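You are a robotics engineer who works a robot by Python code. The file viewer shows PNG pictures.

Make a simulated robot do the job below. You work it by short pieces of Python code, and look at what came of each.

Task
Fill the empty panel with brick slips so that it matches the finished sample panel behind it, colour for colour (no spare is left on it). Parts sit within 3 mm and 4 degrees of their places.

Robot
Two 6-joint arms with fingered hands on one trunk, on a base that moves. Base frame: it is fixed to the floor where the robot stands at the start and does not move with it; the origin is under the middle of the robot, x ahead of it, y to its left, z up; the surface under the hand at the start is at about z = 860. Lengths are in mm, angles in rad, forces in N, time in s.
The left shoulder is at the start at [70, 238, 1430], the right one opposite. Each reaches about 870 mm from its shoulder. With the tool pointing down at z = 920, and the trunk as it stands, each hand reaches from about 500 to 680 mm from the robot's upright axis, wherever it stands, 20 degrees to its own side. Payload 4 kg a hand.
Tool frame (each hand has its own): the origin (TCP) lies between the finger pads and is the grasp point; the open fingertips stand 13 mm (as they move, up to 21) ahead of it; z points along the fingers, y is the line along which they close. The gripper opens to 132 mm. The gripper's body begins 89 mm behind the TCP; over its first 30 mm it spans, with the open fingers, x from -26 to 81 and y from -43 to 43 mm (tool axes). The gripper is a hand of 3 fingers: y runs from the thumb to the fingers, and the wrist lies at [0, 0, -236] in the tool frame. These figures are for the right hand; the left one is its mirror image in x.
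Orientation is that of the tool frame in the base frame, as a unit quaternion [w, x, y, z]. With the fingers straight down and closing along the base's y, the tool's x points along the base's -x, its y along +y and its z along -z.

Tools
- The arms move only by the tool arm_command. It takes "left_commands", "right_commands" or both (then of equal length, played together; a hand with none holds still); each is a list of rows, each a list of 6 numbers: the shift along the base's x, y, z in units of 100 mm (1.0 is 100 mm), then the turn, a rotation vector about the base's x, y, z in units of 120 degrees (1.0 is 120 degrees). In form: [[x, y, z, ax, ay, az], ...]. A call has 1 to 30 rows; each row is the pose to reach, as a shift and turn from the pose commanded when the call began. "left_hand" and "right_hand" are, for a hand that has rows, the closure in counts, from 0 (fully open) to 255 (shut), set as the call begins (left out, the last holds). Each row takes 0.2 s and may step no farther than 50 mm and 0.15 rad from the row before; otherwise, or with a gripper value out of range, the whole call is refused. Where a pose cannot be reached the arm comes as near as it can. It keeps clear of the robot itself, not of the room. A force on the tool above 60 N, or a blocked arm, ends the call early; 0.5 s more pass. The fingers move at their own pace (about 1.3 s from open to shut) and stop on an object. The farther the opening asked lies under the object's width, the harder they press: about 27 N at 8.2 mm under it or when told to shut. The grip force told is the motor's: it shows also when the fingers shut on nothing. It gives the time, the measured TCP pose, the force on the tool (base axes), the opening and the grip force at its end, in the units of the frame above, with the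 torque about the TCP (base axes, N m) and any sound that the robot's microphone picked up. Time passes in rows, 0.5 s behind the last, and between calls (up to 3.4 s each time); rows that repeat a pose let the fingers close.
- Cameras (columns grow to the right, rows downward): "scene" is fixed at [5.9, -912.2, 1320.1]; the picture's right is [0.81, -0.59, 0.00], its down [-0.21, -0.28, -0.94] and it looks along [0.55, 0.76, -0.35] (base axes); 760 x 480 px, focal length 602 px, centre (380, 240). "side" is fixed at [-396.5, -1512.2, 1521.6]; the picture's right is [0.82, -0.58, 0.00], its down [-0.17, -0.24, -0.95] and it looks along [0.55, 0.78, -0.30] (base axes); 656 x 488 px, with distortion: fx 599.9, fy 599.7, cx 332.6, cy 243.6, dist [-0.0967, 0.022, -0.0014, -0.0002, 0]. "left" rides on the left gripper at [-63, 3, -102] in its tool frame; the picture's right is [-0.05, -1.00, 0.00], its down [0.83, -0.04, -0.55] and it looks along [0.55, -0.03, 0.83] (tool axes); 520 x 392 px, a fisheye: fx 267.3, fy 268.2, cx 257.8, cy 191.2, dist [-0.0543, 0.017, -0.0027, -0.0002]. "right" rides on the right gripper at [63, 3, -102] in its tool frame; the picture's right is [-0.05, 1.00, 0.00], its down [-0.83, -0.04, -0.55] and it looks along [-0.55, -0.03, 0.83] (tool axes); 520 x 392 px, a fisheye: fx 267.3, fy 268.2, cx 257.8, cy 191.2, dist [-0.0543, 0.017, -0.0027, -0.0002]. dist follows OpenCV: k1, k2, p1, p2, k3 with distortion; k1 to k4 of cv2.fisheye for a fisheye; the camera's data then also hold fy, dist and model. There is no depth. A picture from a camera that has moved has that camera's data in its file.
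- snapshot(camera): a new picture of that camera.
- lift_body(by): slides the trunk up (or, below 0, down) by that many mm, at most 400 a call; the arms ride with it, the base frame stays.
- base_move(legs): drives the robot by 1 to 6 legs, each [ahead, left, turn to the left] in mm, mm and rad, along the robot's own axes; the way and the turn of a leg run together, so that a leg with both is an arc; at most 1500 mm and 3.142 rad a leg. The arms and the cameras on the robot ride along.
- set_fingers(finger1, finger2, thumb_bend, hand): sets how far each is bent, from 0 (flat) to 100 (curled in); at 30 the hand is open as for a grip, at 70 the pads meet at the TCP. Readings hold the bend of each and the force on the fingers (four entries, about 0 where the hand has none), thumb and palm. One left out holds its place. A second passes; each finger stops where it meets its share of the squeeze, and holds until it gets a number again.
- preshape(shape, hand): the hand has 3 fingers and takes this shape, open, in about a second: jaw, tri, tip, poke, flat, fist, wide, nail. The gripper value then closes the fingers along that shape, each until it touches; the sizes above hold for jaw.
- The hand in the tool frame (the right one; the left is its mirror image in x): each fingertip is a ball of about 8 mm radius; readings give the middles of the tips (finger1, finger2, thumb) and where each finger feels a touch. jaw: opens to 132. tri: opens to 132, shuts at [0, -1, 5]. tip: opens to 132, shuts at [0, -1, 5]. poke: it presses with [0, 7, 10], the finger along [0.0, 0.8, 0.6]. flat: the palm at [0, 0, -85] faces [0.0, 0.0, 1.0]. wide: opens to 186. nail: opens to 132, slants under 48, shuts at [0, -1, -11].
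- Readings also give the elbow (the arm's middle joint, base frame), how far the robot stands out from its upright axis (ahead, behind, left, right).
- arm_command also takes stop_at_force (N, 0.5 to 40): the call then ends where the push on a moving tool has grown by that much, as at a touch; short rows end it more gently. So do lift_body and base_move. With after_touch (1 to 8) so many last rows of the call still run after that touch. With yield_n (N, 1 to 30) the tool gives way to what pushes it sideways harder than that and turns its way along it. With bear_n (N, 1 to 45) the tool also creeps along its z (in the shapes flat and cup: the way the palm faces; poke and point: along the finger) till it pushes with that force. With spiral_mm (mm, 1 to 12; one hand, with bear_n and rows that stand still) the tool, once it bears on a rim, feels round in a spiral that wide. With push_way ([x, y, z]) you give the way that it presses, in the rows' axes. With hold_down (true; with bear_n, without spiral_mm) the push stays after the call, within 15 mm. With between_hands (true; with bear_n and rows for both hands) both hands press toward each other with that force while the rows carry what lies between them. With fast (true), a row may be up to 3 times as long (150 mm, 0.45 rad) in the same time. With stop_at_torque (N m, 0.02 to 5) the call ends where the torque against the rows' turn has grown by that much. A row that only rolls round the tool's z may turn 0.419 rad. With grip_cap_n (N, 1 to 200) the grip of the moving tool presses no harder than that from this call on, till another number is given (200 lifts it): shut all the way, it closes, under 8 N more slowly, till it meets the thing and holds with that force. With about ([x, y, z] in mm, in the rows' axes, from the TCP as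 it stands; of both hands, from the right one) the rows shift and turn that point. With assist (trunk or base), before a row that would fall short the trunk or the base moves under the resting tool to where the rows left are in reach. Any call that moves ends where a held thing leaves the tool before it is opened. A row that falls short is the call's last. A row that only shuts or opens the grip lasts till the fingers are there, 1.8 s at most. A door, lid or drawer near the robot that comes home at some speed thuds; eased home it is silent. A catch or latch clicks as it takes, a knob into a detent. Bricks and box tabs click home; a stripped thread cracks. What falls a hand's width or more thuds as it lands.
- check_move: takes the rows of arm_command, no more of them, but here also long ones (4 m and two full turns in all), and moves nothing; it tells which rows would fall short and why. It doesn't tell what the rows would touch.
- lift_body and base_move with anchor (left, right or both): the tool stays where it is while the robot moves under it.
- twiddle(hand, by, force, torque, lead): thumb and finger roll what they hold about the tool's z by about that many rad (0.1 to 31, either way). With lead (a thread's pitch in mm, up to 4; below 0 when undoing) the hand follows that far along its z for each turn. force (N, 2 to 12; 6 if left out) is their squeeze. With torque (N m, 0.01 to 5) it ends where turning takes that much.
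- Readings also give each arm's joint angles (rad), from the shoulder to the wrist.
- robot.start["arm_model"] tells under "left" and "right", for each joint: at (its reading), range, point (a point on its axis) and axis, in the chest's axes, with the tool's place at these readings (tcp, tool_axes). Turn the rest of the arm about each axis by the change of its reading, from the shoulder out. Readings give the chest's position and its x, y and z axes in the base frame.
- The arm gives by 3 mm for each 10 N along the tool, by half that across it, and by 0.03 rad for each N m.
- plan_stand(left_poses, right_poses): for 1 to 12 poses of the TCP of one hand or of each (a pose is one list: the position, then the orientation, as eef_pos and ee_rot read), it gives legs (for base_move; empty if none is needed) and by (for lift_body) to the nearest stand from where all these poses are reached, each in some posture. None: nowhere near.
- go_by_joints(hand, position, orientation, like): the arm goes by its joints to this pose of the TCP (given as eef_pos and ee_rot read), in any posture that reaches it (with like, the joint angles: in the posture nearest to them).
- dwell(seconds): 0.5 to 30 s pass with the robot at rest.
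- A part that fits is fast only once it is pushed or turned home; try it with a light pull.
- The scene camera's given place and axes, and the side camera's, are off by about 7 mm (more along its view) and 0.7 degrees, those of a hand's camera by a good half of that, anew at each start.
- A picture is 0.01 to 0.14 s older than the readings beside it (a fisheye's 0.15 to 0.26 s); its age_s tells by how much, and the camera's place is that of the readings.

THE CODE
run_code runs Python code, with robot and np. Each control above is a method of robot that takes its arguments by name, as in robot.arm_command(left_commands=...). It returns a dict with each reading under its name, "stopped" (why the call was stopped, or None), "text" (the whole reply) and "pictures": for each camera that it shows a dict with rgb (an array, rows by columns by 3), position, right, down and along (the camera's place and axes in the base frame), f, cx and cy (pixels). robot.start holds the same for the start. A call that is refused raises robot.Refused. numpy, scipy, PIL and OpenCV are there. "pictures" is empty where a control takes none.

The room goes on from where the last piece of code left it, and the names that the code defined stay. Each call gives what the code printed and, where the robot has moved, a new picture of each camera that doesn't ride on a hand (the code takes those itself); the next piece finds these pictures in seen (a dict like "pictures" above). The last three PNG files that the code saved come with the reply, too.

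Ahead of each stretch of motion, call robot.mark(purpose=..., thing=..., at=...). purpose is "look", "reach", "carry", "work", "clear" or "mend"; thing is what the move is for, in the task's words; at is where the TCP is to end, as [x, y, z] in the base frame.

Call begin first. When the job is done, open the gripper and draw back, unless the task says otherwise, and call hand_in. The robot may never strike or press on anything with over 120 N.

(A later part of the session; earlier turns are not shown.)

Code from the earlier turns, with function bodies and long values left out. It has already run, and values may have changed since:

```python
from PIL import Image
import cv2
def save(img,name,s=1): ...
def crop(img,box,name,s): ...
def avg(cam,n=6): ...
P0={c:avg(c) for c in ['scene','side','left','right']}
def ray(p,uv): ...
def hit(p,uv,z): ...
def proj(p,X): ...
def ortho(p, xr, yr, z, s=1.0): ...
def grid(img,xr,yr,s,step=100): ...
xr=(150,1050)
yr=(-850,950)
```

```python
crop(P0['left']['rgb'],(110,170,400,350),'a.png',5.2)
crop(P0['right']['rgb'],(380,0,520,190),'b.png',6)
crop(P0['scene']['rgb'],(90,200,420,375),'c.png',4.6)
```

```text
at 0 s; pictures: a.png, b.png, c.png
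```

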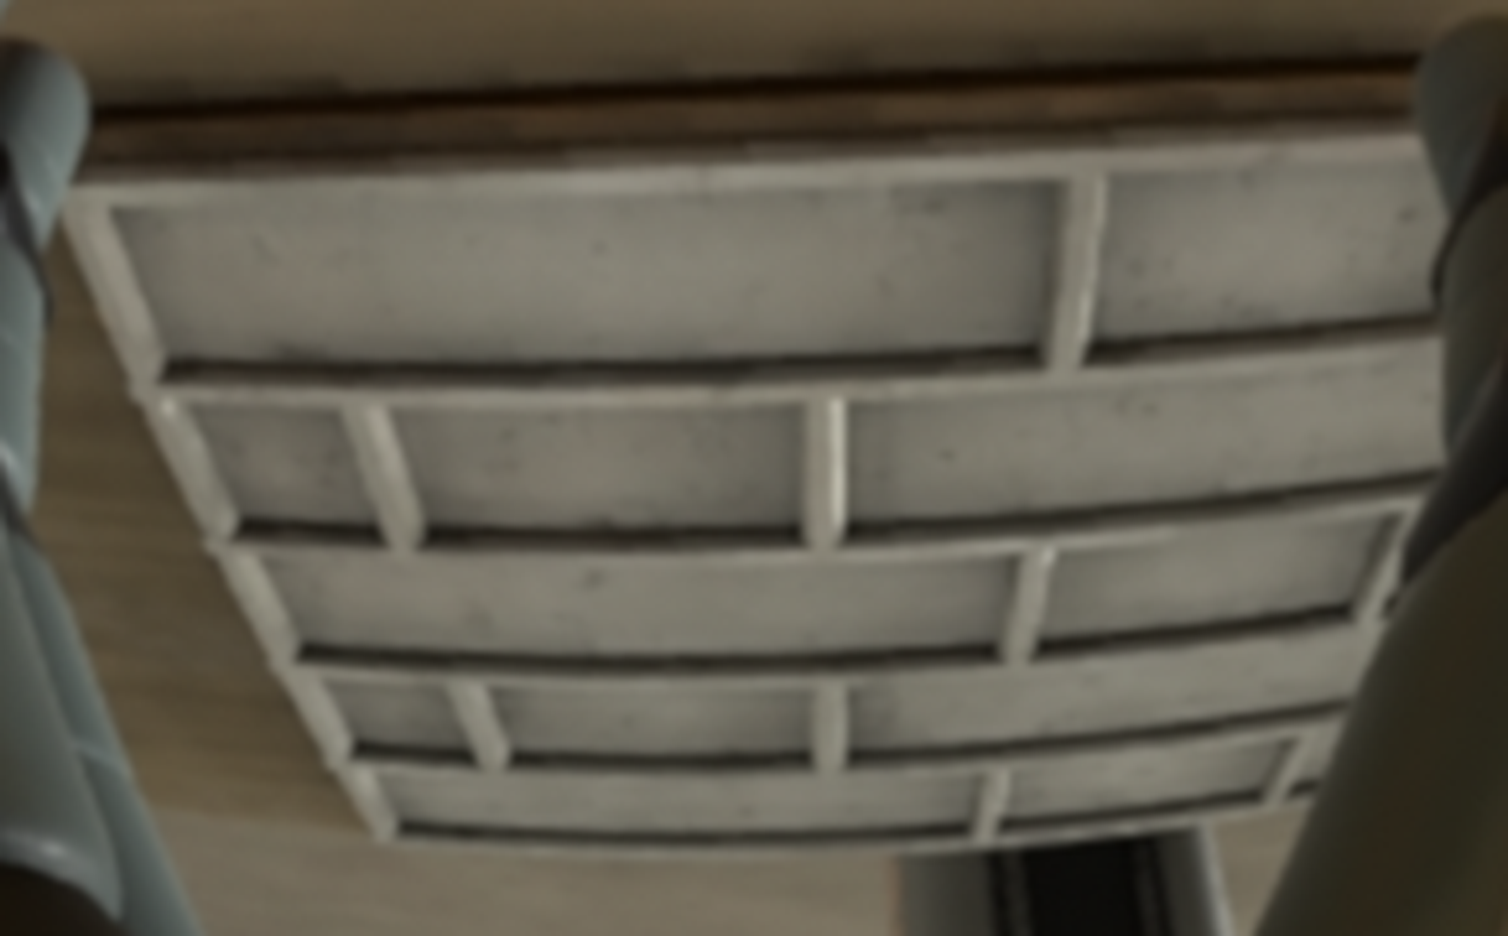

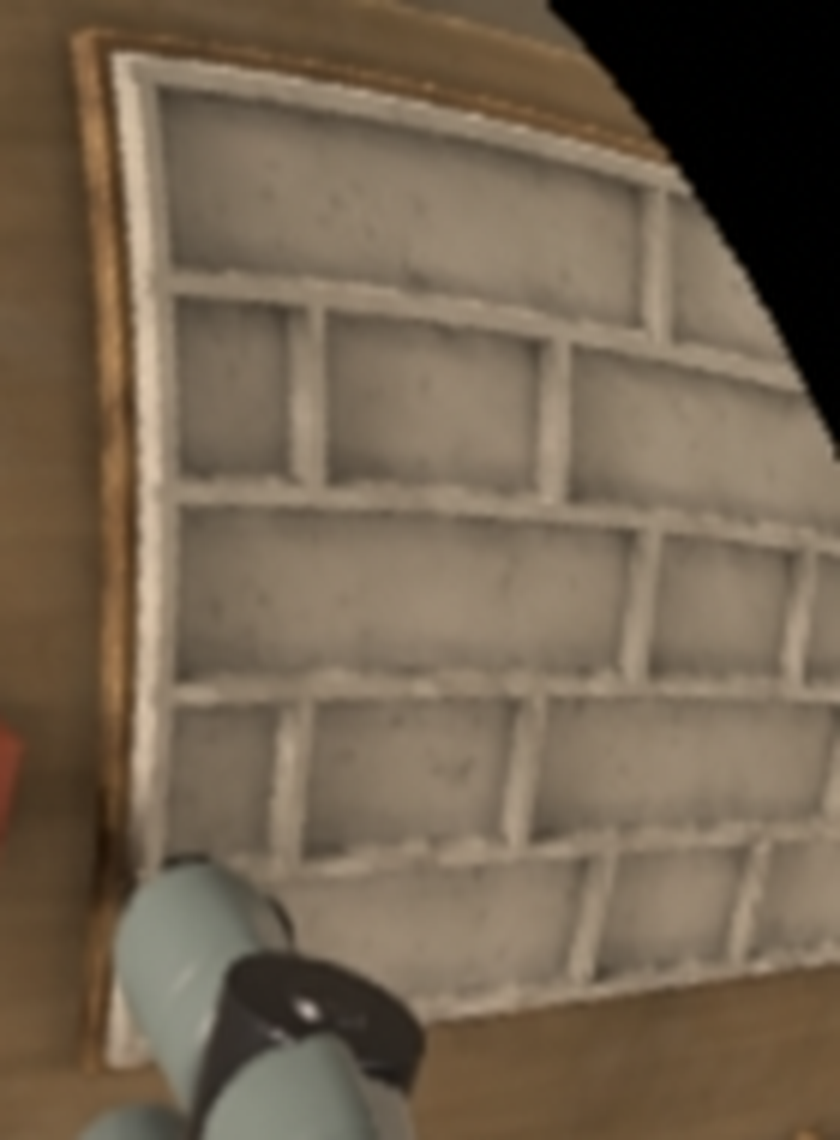

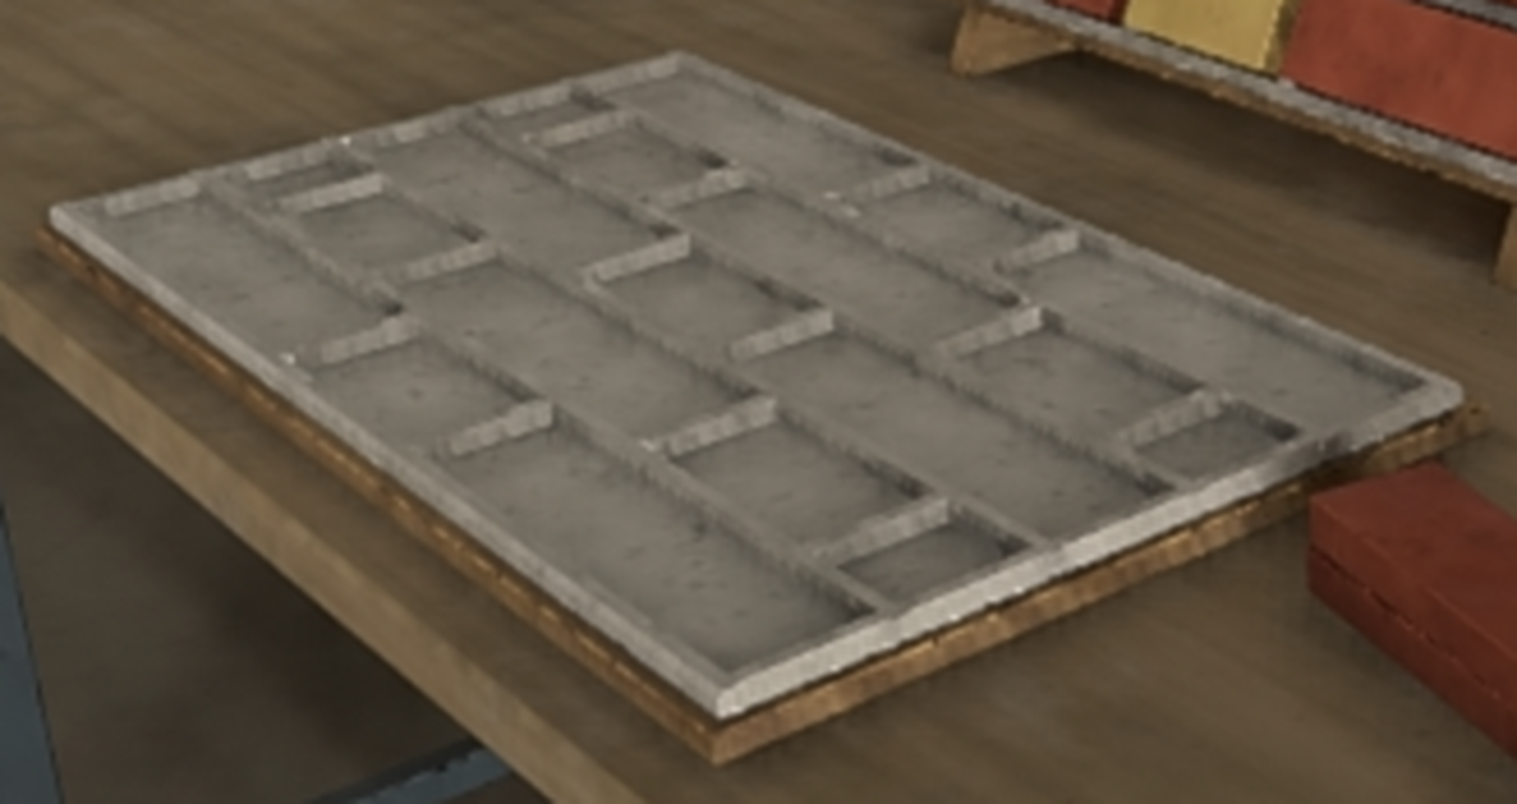

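```python
from scipy.optimize import least_squares
from scipy.spatial.transform import Rotation as Rot
obsL=[((2.5,2.5),(85,197)),((.5,2.5),(1087,165)),((.5,1.5),(1060,380)),((2.5,1.5),(145,395)),((2,1.5),(362,398)),((1,1.5),(828,392)),((2,.5),(405,555)),((1,.5),(825,557)),((2.5,.5),(220,548)),((.5,.5),(1040,545)),((-.5,.5),(1413,503)),((.5,-.5),(1015,667)),((2.5,-.5),(283,668)),((1,-.5),(830,678)),((2,-.5),(465,678)),((2,-1.5),(497,773)),((1,-1.5),(830,773)),((2.5,-2.5),(385,838)),((.5,-2.5),(985,838))]
obsR=[((-2.5,-2.5),(135,70)),((-.5,-2.5),(655,172)),((-.5,-1.5),(660,350)),((-2,-1.5),(308,293)),((-1,-1.5),(555,330)),((-2,-.5),(310,496)),((-1,-.5),(553,512)),((-.5,-.5),(650,520)),((.5,-.5),(808,540)),((-.5,.5),(632,688)),((.5,.5),(795,693)),((-2,.5),(297,690)),((-1,.5),(533,687)),((-2,1.5),(285,868)),((-1,1.5),(515,852)),((-.5,2.5),(580,990)),((.5,2.5),(742,968))]
obsS=[((2.5,-2.5),(58,210)),((2.5,2.5),(680,55)),((-2.5,2.5),(1455,385)),((-2.5,-2.5),(722,695)),((-.5,-1.5),(548,402)),((-2,-.5),(945,500)),((-1,-.5),(772,397)),((-.5,.5),(830,312)),((.5,.5),(686,235)),((-1,1.5),(1038,308)),((-.5,2.5),(1075,230))]
def unc(o,x0,y0,s): return np.array([a for a,b in o]),np.array([b for a,b in o])/s+[x0-.5,y0-.5]
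OB={'left':unc(obsL,110,170,5.2),'right':unc(obsR,380,0,6),'scene':unc(obsS,90,200,4.6)}
def pert(p,d):
    q=dict(p); R=Rot.from_rotvec(d[3:6]).as_matrix()
    q['position']=np.array(p['position'])+d[:3]
    for k in ['right','down','along']: q[k]=R@np.array(p[k])
    return q
def pan(x,uv):
    c,s=np.cos(x[3]),np.sin(x[3]); u=uv[:,0]*x[4]; v=uv[:,1]*x[5]
    return np.c_[x[0]+c*v-s*u,x[1]+s*v+c*u,np.full(len(u),x[2])]
def res(x):
    r=[]
    for i,c in enumerate(OB):
        d=x[6+6*i:12+6*i]; g,uv=OB[c]
        r.append((proj(pert(P0[c],d),pan(x,g))-uv).ravel()/0.7)
        k=1 if c=='scene' else .55
        r.append(d[:3]/(4*k)); r.append(d[3:]/(0.007*k))
    return np.concatenate(r)
s=least_squares(res,np.r_[420,90,880,0.12,112,62,np.zeros(18)],x_scale='jac')
print(s.x[:6],s.x[3],np.sqrt(np.mean(s.fun**2)));print(s.x[6:].reshape(3,6)*[1,1,1,57.3,57.3,57.3])
print(np.sqrt(np.diag(np.linalg.inv(s.jac.T@s.jac)))[:6])
PAN0=s.x[:6].copy(); DC={c:s.x[6+6*i:12+6*i] for i,c in enumerate(OB)}

AM=robot.start['arm_model']
JI=[0,1,3,4,5,6]
def fk(side,q,full=False):
    m=AM[side]; R=np.eye(3); t=np.zeros(3); pts=[];axs=[]
    for j in JI:
        a=np.array(m['axis'][j]);a=a/np.linalg.norm(a); p=np.array(m['point'][j])
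        pts.append(R@p+t); axs.append(R@a)
        Rj=Rot.from_rotvec(a*(q[j]-m['at'][j])).as_matrix()
        t=R@(p-Rj@p)+t; R=R@Rj
    pos=R@np.array(m['tcp'])+t; Rt=R@np.array(m['tool_axes']).T
    return (pos,Rt,np.array(pts),np.array(axs)) if full else (pos,Rt)
for sd in ['left','right']:
    o=fk(sd,np.zeros(7),True); print(sd,o[0],'\n',o[1],'\n',o[2],'\n',o[3])
```

```text
[412.98  92.14 878.89   0.1  113.25  62.17] 0.10392596107568369 0.8961806807337913
[[ 1.76  0.71  2.29 -0.18  0.01  0.48]
 [-2.42 -1.74 -1.85 -0.2   0.31 -0.21]
 [ 2.17  3.41 -1.45  0.18  0.85 -0.32]]
[1.78 1.95 2.1  0.   0.46 0.24]
left [  68.27  238.28 -871.95] 
 [[-0.  1.  0.]
 [ 1.  0. -0.]
 [-0.  0. -1.]] 
 [[  65.9   169.3     0.5 ]
 [  65.88  239.1     0.41]
 [  96.72  238.77 -320.03]
 [  67.02  238.63 -421.12]
 [  67.67  238.46 -635.65]
 [  67.78  238.42 -690.65]] 
 [[ 0. -1.  0.]
 [ 1.  0.  0.]
 [-0. -1.  0.]
 [-0.  0.  1.]
 [ 0. -1.  0.]
 [-0.  0.  1.]]
right [  68.43 -237.22 -871.34] 
 [[-0.  1.  0.]
 [ 1.  0. -0.]
 [-0.  0. -1.]] 
 [[  65.9  -166.5     0.8 ]
 [  65.89 -236.3     0.9 ]
 [  96.75 -236.6  -319.47]
 [  67.07 -236.72 -420.5 ]
 [  67.68 -236.95 -635.04]
 [  67.91 -237.   -690.04]] 
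 [[ 0. -1.  0.]
 [-1.  0. -0.]
 [ 0. -1.  0.]
 [ 0. -0. -1.]
 [ 0. -1.  0.]
 [ 0. -0. -1.]]
at 0 s; pictures: none, as the robot has not moved
```

```python
SC=pert(P0['scene'],DC['scene'])
H0=PAN0[3]
def T2B(V,U): return np.array([PAN0[0]+np.cos(H0)*V-np.sin(H0)*U,PAN0[1]+np.sin(H0)*V+np.cos(H0)*U])
def B2T(p): d=np.array(p[:2])-PAN0[:2]; return np.array([np.cos(H0)*d[0]+np.sin(H0)*d[1],-np.sin(H0)*d[0]+np.cos(H0)*d[1]])
g=np.array([(2.5,-2.5),(-2.5,-2.5),(-2.5,2.5)]); uv=np.array([(90,742),(968,1052),(1228,222)])/5+[259.5,39.5]
def samp(x,g):
    u=g[:,0]*113; v=(g[:,1]+2.5)*62
    return np.array([np.r_[T2B(x[0]+vv*np.sin(x[3]),x[1]+uu),x[2]+vv*np.cos(x[3])] for uu,vv in zip(u,v)])
s=least_squares(lambda x:(proj(SC,samp(x,g))-uv).ravel(),[280,0,890,.3]); print('sample V,U,z,lean',s.x,s.fun); print(samp(s.x,np.array([(2.5,-2.5),(-2.5,-2.5),(-2.5,2.5),(2.5,2.5)])))
SAMP=s.x
# table corners
for nm,uv in [('right back',(741,309)),('left front',(32,215)),('front',(330,465)),('rightedge',(560,470))]:
    X=hit(SC,[uv],860)[0]; print(nm,X,B2T(X))
X=hit(pert(P0['right'],DC['right']),[(143,23)],860)[0];print('right front',X,B2T(X))
# base corner in the side picture
for z in [200,250,300]:
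    print(z,hit(P0['side'],[(190,449),(182,460),(232,487),(137,463)],z).round(0).tolist())

def Ryaw(psi): return np.array([[-np.sin(psi),np.cos(psi),0],[np.cos(psi),np.sin(psi),0],[0,0,-1.]]).T
def q2R(q): return Rot.from_quat([q[1],q[2],q[3],q[0]]).as_matrix()
def R2q(R): q=Rot.from_matrix(R).as_quat(); return [q[3],q[0],q[1],q[2]]
def yaw(R): return np.arctan2(R[1,1],R[0,1])
ST=dict(robot.start)
def upd(r):
    for k,v in r.items():
        if k!='pictures': ST[k]=v
    return r
def pose(h): return np.array(ST[h+'_eef_pos'],float),q2R(ST[h+'_ee_rot'])
def show(h,r=None):
    p,R=pose(h)
    print(h,'t',ST['t'],'pos',p,'yaw %.3f'%yaw(R),'tilt',R[:2,2]*1000,'F',ST[h+'_force'],'T',ST[h+'_torque'],'gap',ST[h+'_finger_gap'],'grip',ST[h+'_grasp_force'],'q',ST[h+'_joint angles'],'stop',ST['stopped'])
def path_rows(p0,R0,wps,R1=None,vmax=48,wmax=0.14,rot_span=(0,1),blend=40,nmin=1,acc=3):
    # rounded polyline through wps, eased speed; turn spread over rot_span of the time
    pts=[np.array(p0,float)]+[np.array(w,float) for w in wps]
    P=[pts[0]]
    for i in range(1,len(pts)-1):
        a,b,c=pts[i-1],pts[i],pts[i+1]
        la,lc=np.linalg.norm(a-b),np.linalg.norm(c-b)
        bl=blend[i-1] if np.ndim(blend) else blend
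        A=b+(a-b)/la*min(bl,la*(.5 if i>1 else .9)); C=b+(c-b)/lc*min(bl,lc*(.5 if i<len(pts)-2 else .9))
        for t in np.linspace(0,1,12): P.append((1-t)**2*A+2*t*(1-t)*b+t*t*C)
    P.append(pts[-1]); P=np.array(P)
    S=np.r_[0,np.cumsum(np.linalg.norm(np.diff(P,axis=0),axis=1)+1e-9)]
    if R1 is None: rv=np.zeros(3)
    elif np.ndim(R1)==1: rv=np.array(R1,float)
    else: rv=Rot.from_matrix(R1@R0.T).as_rotvec()
    for n in range(nmin,61):
        k=np.arange(1,n+1); w=np.minimum(np.minimum(k,n+1-k)/acc,1.); f=np.cumsum(w)/w.sum()
        pp=np.array([np.interp(f*S[-1],S,P[:,j]) for j in range(3)]).T
        g=np.clip((k/n-rot_span[0])/(rot_span[1]-rot_span[0]),0,1)
        if n>3: g=0.75*g+0.25*(3*g*g-2*g**3)
        if np.linalg.norm(np.diff(np.r_[[pts[0]],pp],axis=0),axis=1).max()<=vmax and np.diff(np.r_[0,g]).max()*np.linalg.norm(rv)<=wmax: break
    return np.c_[(pp-pts[0])/100,np.outer(g,rv)/np.radians(120)]
p,R=pose('left')
rows=path_rows(p,R,[(560,270,1040),(520,590,1090)],np.array([0,0,np.radians(-180)]),wmax=0.147,blend=120)
print(len(rows)); print(robot.check_move(left_commands=rows.tolist())['text'])
```

```text
sample V,U,z,lean [267.82 -10.7  914.39   0.43] [ 0.45  0.96 -0.67 -0.2   0.33 -0.49]
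[[ 651.16  390.25  914.39]
 [ 709.78 -171.7   914.39]
 [ 838.86 -158.24 1195.92]
 [ 780.24  403.71 1195.92]]
right back [ 991.52 -552.57  860.  ] [ 508.53 -701.25]
left front [152.3  741.56 860.  ] [-191.9   672.96]
front [ 270.67 -452.54  860.  ] [-198.05 -526.98]
rightedge [ 461.3  -607.86  860.  ] [ -24.56 -701.23]
right front [ 297.39 -624.27  860.  ] [-189.28 -700.55]
200 [[215.0, 228.0, 200.0], [167.0, 185.0, 200.0], [249.0, -37.0, 200.0], [31.0, 255.0, 200.0]]
250 [[192.0, 162.0, 250.0], [146.0, 121.0, 250.0], [224.0, -92.0, 250.0], [15.0, 188.0, 250.0]]
300 [[169.0, 96.0, 300.0], [125.0, 57.0, 300.0], [200.0, -148.0, 300.0], [-1.0, 122.0, 300.0]]
25
every row is in reach
left fingertips at the last pose, as now bent (base frame): [[507.0, 516.0, 1086.0], [531.0, 516.0, 1086.0], [519.0, 665.0, 1087.0]]
at 0 s; pictures: scene, side
```

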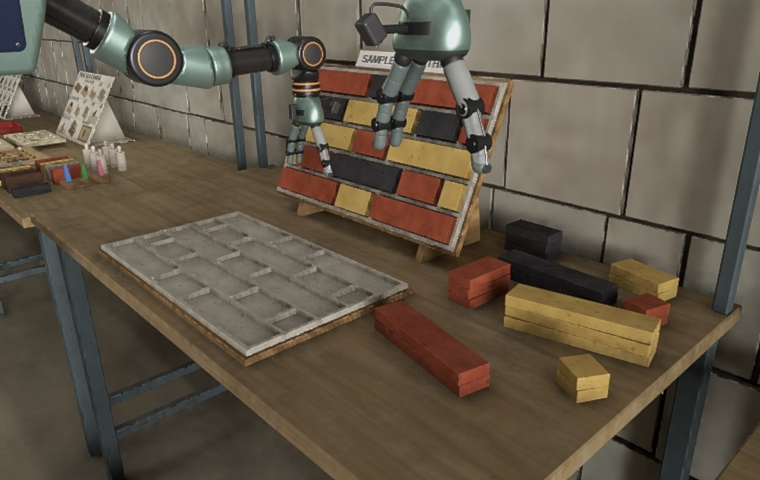

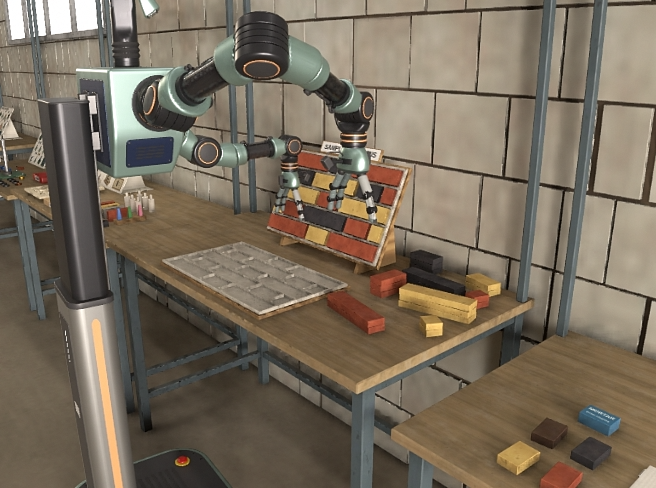

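```python
LOG=[]
def snap(c,n=4,tag=''):
    ps=[robot.snapshot(camera=c) for i in range(n)]
    p=dict(ps[-1]['pictures'][c]); p['rgb']=np.clip(np.mean([q['pictures'][c]['rgb'].astype(float) for q in ps],0)+.5,0,255).astype(np.uint8)
    p['cam']=c; p['tag']=tag
    if c in('left','right'):
        r=ps[-1] if c+'_eef_pos' in ps[-1] else ST
        p['tp']=np.array(r[c+'_eef_pos']); p['tR']=q2R(r[c+'_ee_rot']); p['tips']=np.array(r[c+'_fingertips'])
    p['id']=len(LOG); LOG.append(p); return p
for c in P0:
    P0[c]['cam']=c;P0[c]['tag']='start';P0[c]['id']=len(LOG)
    if c in('left','right'): P0[c]['tp'],P0[c]['tR']=pose(c); P0[c]['tips']=np.array(ST[c+'_fingertips'])
    LOG.append(P0[c])
robot.mark(purpose='look',thing='the table beside the sample panel, for the missing long red slips',at=[520,590,1090])
r=upd(robot.arm_command(left_commands=rows.tolist()))
print(r['text'])
pl=snap('left',tag='look')
save(pl['rgb'],'a.png',2.5)
for p in [P0['left'],pl]:
    print(p['tR'].T@(p['position']-p['tp']),p['tR'].T@p['along'])
```

```text
t: 6.0
left_eef_pos: [517.7, 589.8, 1090.0]
left_ee_rot: [-0.001, 1.0, 0.002, -0.002]
left_force: [0.1, -0.5, 0.9]
left_torque: [-0.01, -0.03, -0.04]
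left_finger_gap: 132.0
left_grasp_force: 0.0
left_shape: jaw
left_bend: [30.0, 30.0, 30.0]
left_finger forces: [0.1, 0.0, 0.0, 0.1, 0.1, 0.0]
left_fingertips: [[-12.2, 73.8, 4.9], [11.7, 73.6, 4.9], [0.4, -75.9, 4.0]]
left_joint angles: [0.656, 0.784, 0.0, 1.068, 0.616, -1.84, -1.929]
left_elbow: [232.0, 461.8, 1266.9]
right_eef_pos: [416.3, -440.8, 1187.3]
right_ee_rot: [0.0, 0.0, 1.0, 0.0]
right_force: [-1.3, 0.0, 0.9]
right_torque: [0.0, 0.02, 0.03]
right_finger_gap: 131.8
right_grasp_force: 0.1
right_shape: jaw
right_bend: [30.0, 30.0, 30.0]
right_finger forces: [0.0, 0.0, 0.0, 0.0, 0.1, 0.0]
right_fingertips: [[11.7, 74.6, 4.9], [-12.3, 74.5, 4.7], [-0.2, -75.2, 4.3]]
right_joint angles: [-0.288, 2.005, 0.0, 1.979, -1.283, 1.134, 1.979]
right_elbow: [135.9, -529.7, 1550.1]
left joints allow a turn about the tool's z of: [1.047, -4.887]
trunk travel left (down, up): [-875.0, 65.0]
robot x, y, heading: [1.7, 1.5, -0.001]
stands out: [568.0, 235.0, 676.0, 604.0]
chest position: [5.2, -0.2, 1429.6]
chest axes: [[1.0, 0.0, -0.0023], [0.0, 1.0, -0.0001], [0.0023, 0.0001, 1.0]]
[ -65.8     1.8  -101.73] [ 0.55 -0.03  0.83]
[ -61.32    3.95 -101.86] [ 0.55 -0.03  0.83]
at 6 s; pictures: scene, side, a.png
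```

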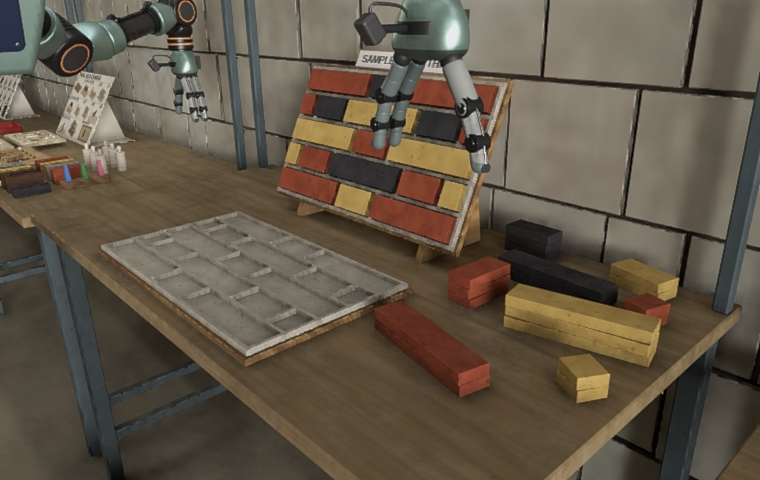

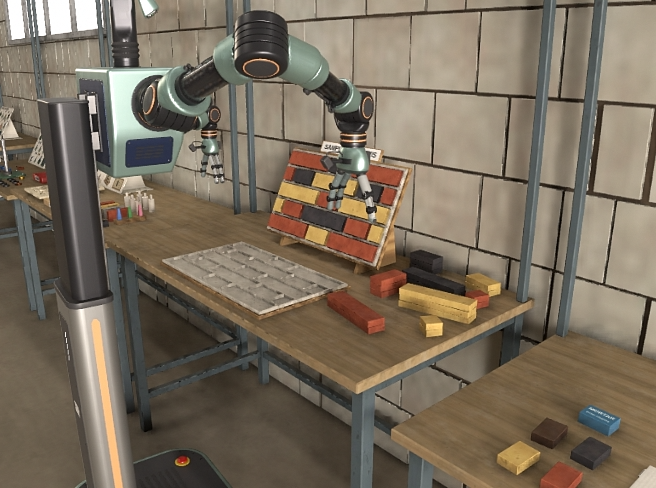

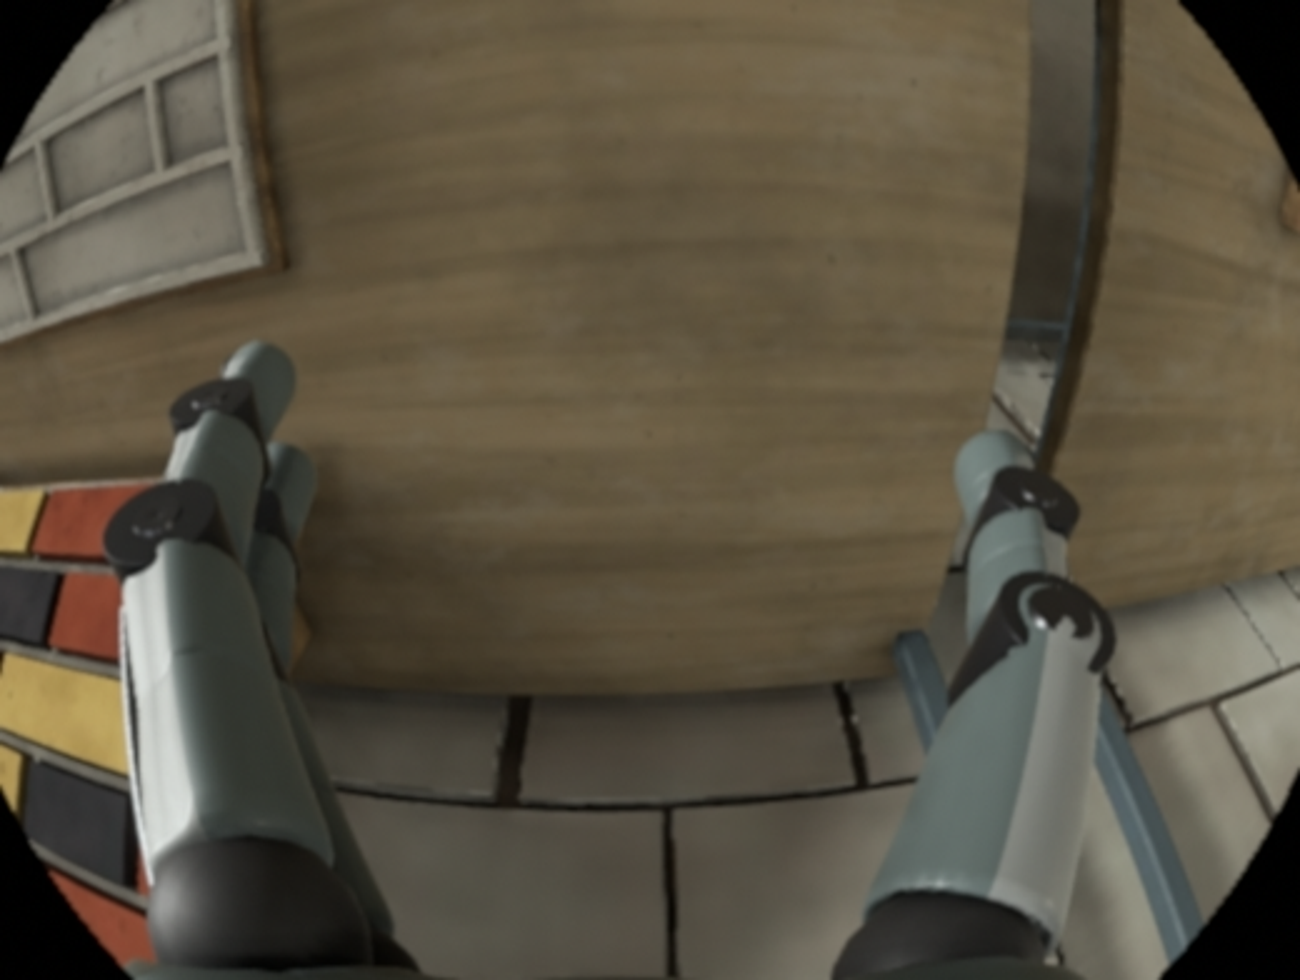

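```python
ps=snap('scene',8); pd=snap('side',8); pr=snap('right',8)
def gam(img,g=0.6): return (255*(img/255.)**g).astype(np.uint8)
crop(gam(ps['rgb']),(260,40,580,290),'a.png',4.5)
crop(gam(pr['rgb']),(160,0,520,392),'b.png',3.6)
crop(gam(pd['rgb']),(300,220,656,488),'c.png',4)
```

```text
at 6 s; pictures: a.png, b.png, c.png
```

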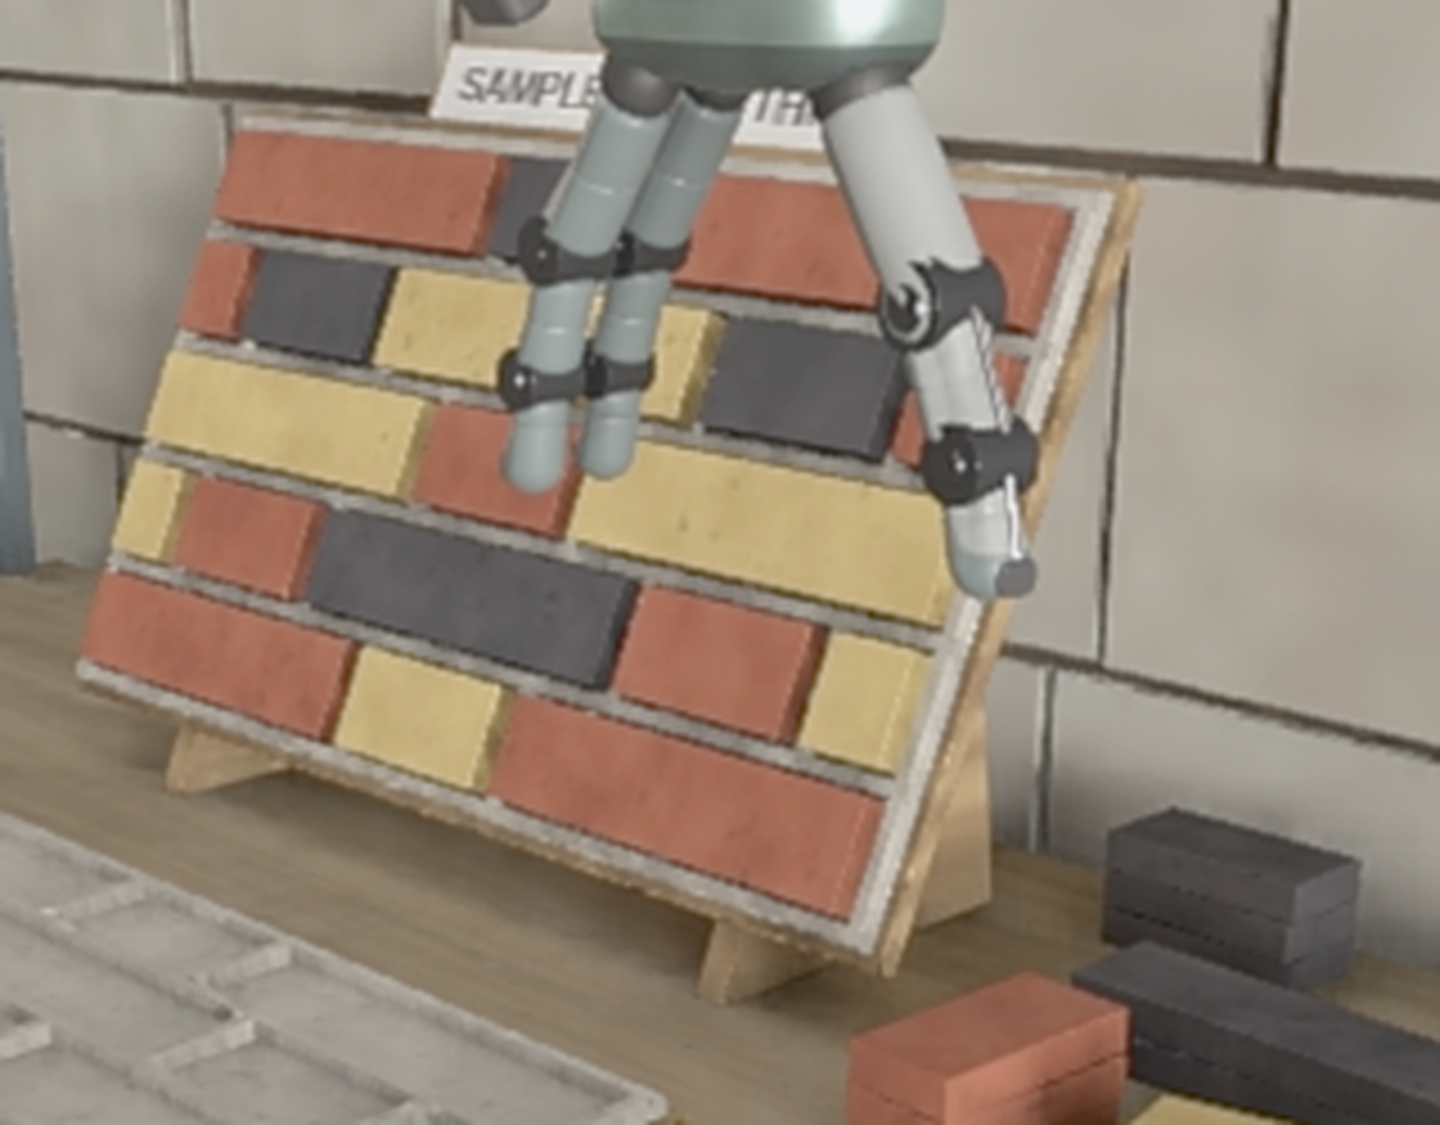

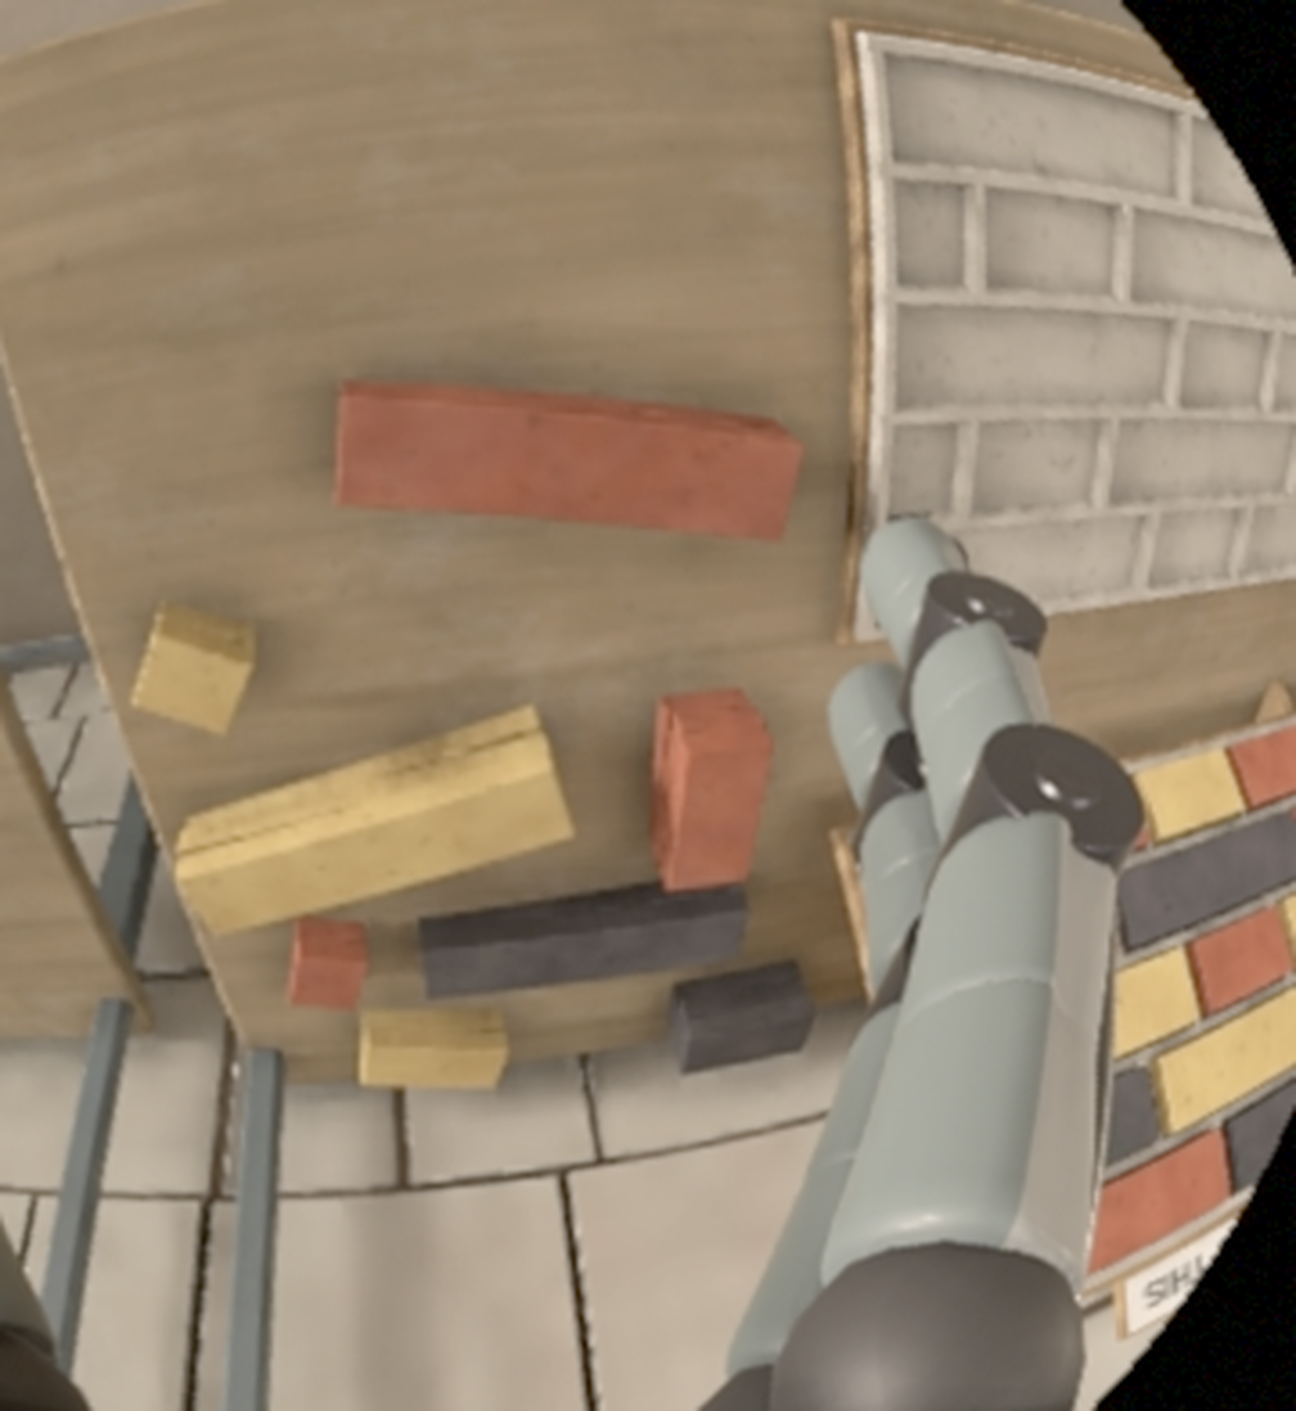

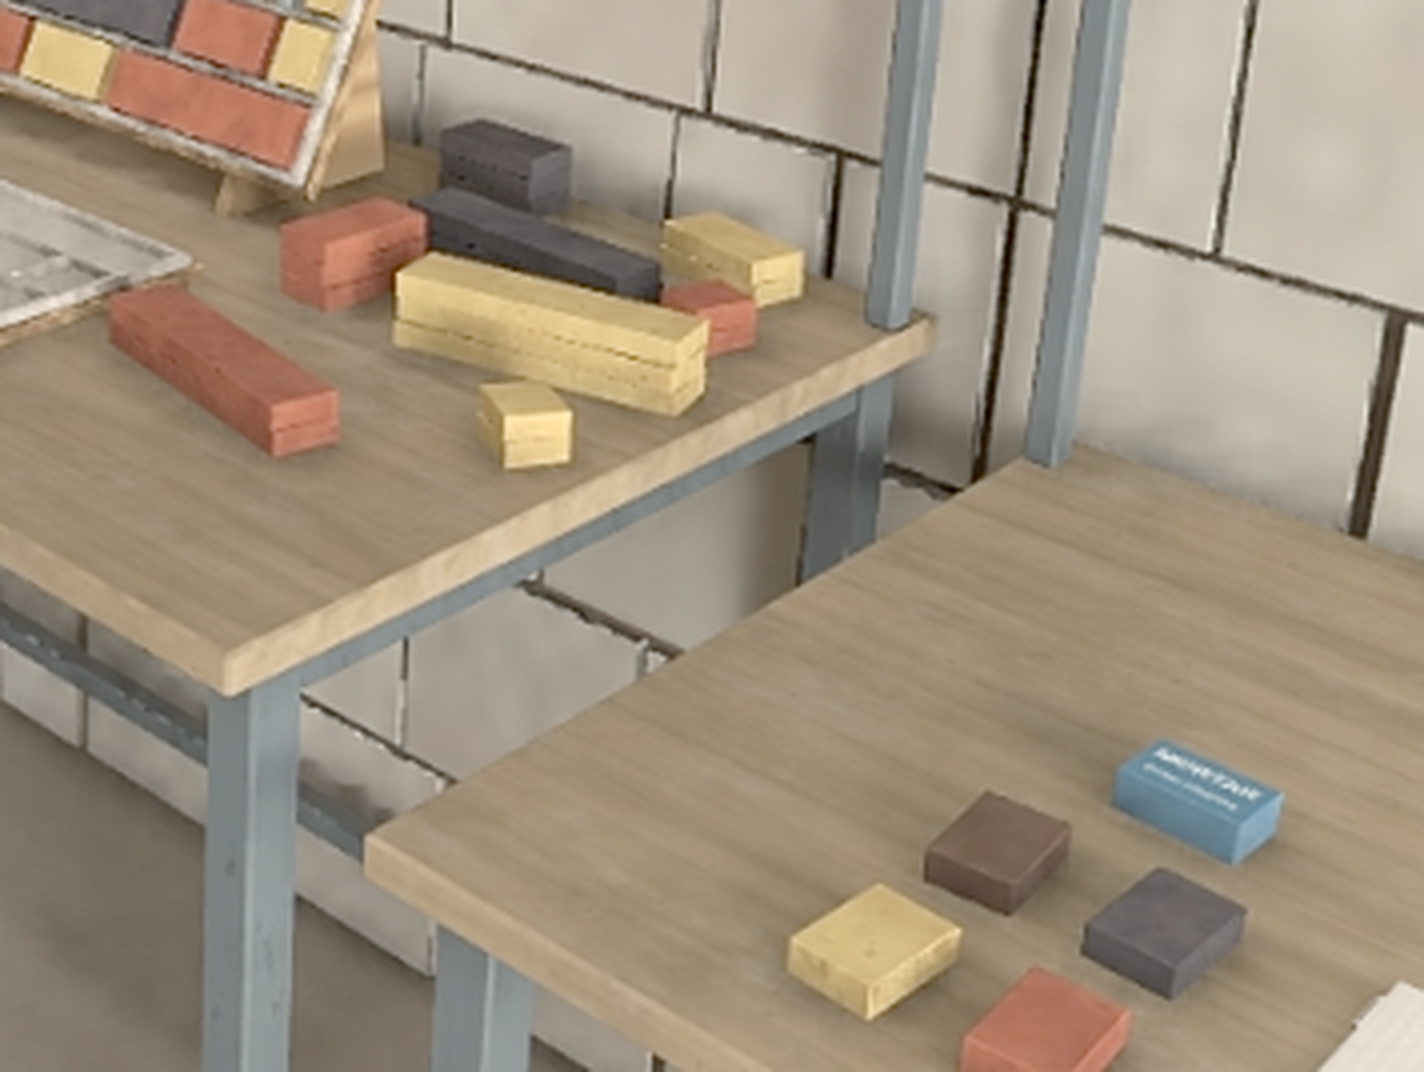

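```python
L0=pert(P0['left'],DC['left'])
crop(gam(P0['left']['rgb']),(240,310,400,392),'a.png',8)
def hitplane(p,uv,n,c):
    d=ray(p,uv); o=np.array(p['position']); n=np.array(n,float)
    return o+d*((c-o@n)/(d@n))[:,None]
print('post front centre',hitplane(L0,[(320,345),(324,375)],[0,1,0],0))
print('post in side',hitplane(P0['side'],[(112,305),(130,480),(90,310),(104,480)],[0,1,0],-60))
print('chest in side',hitplane(P0['side'],[(115,176),(172,171),(186,70),(108,68)],[0,1,0],-150))
for nm,uv in [('sup R front foot',(716,1004)),('sup R back foot',(990,900)),('sup L front foot',(172,793))]:
    X=hit(SC,[np.array(uv)/4.5+[259.5,39.5]],860)[0]; print(nm,X,B2T(X))
for uv in [(500,695),(800,682),(310,640)]:
    X=hit(pl,[np.array(uv)/2.5-.5],860)[0]; print(X,B2T(X))
save(grid(ortho(pl,(300,1100),(0,1100),860,1),(300,1100),(0,1100),1),'b.png')
crop(gam(pl['rgb']),(0,150,200,392),'c.png',5)
```

```text
post front centre [[-48.69   0.   787.61]
 [-48.12   0.   894.92]]
post in side [[ -54.57  -60.    923.1 ]
 [ -71.11  -60.    388.21]
 [-109.78  -60.    922.83]
 [-140.63  -60.    418.89]]
chest in side [[ -35.26 -150.   1266.01]
 [  99.86 -150.   1262.15]
 [ 150.93 -150.   1493.53]
 [ -27.86 -150.   1502.36]]
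sup R front foot [706.45 -81.46 860.  ] [ 273.87 -203.11]
sup R back foot [889.5  -65.11 860.  ] [ 457.64 -205.83]
sup L front foot [664.22 321.79 860.  ] [273.71 202.35]
[893.69 490.73 860.  ] [519.46 346.58]
[864.29 732.7  860.  ] [515.32 590.29]
[850.25 329.3  860.  ] [459.52 190.52]
at 6 s; pictures: a.png, b.png, c.png
```

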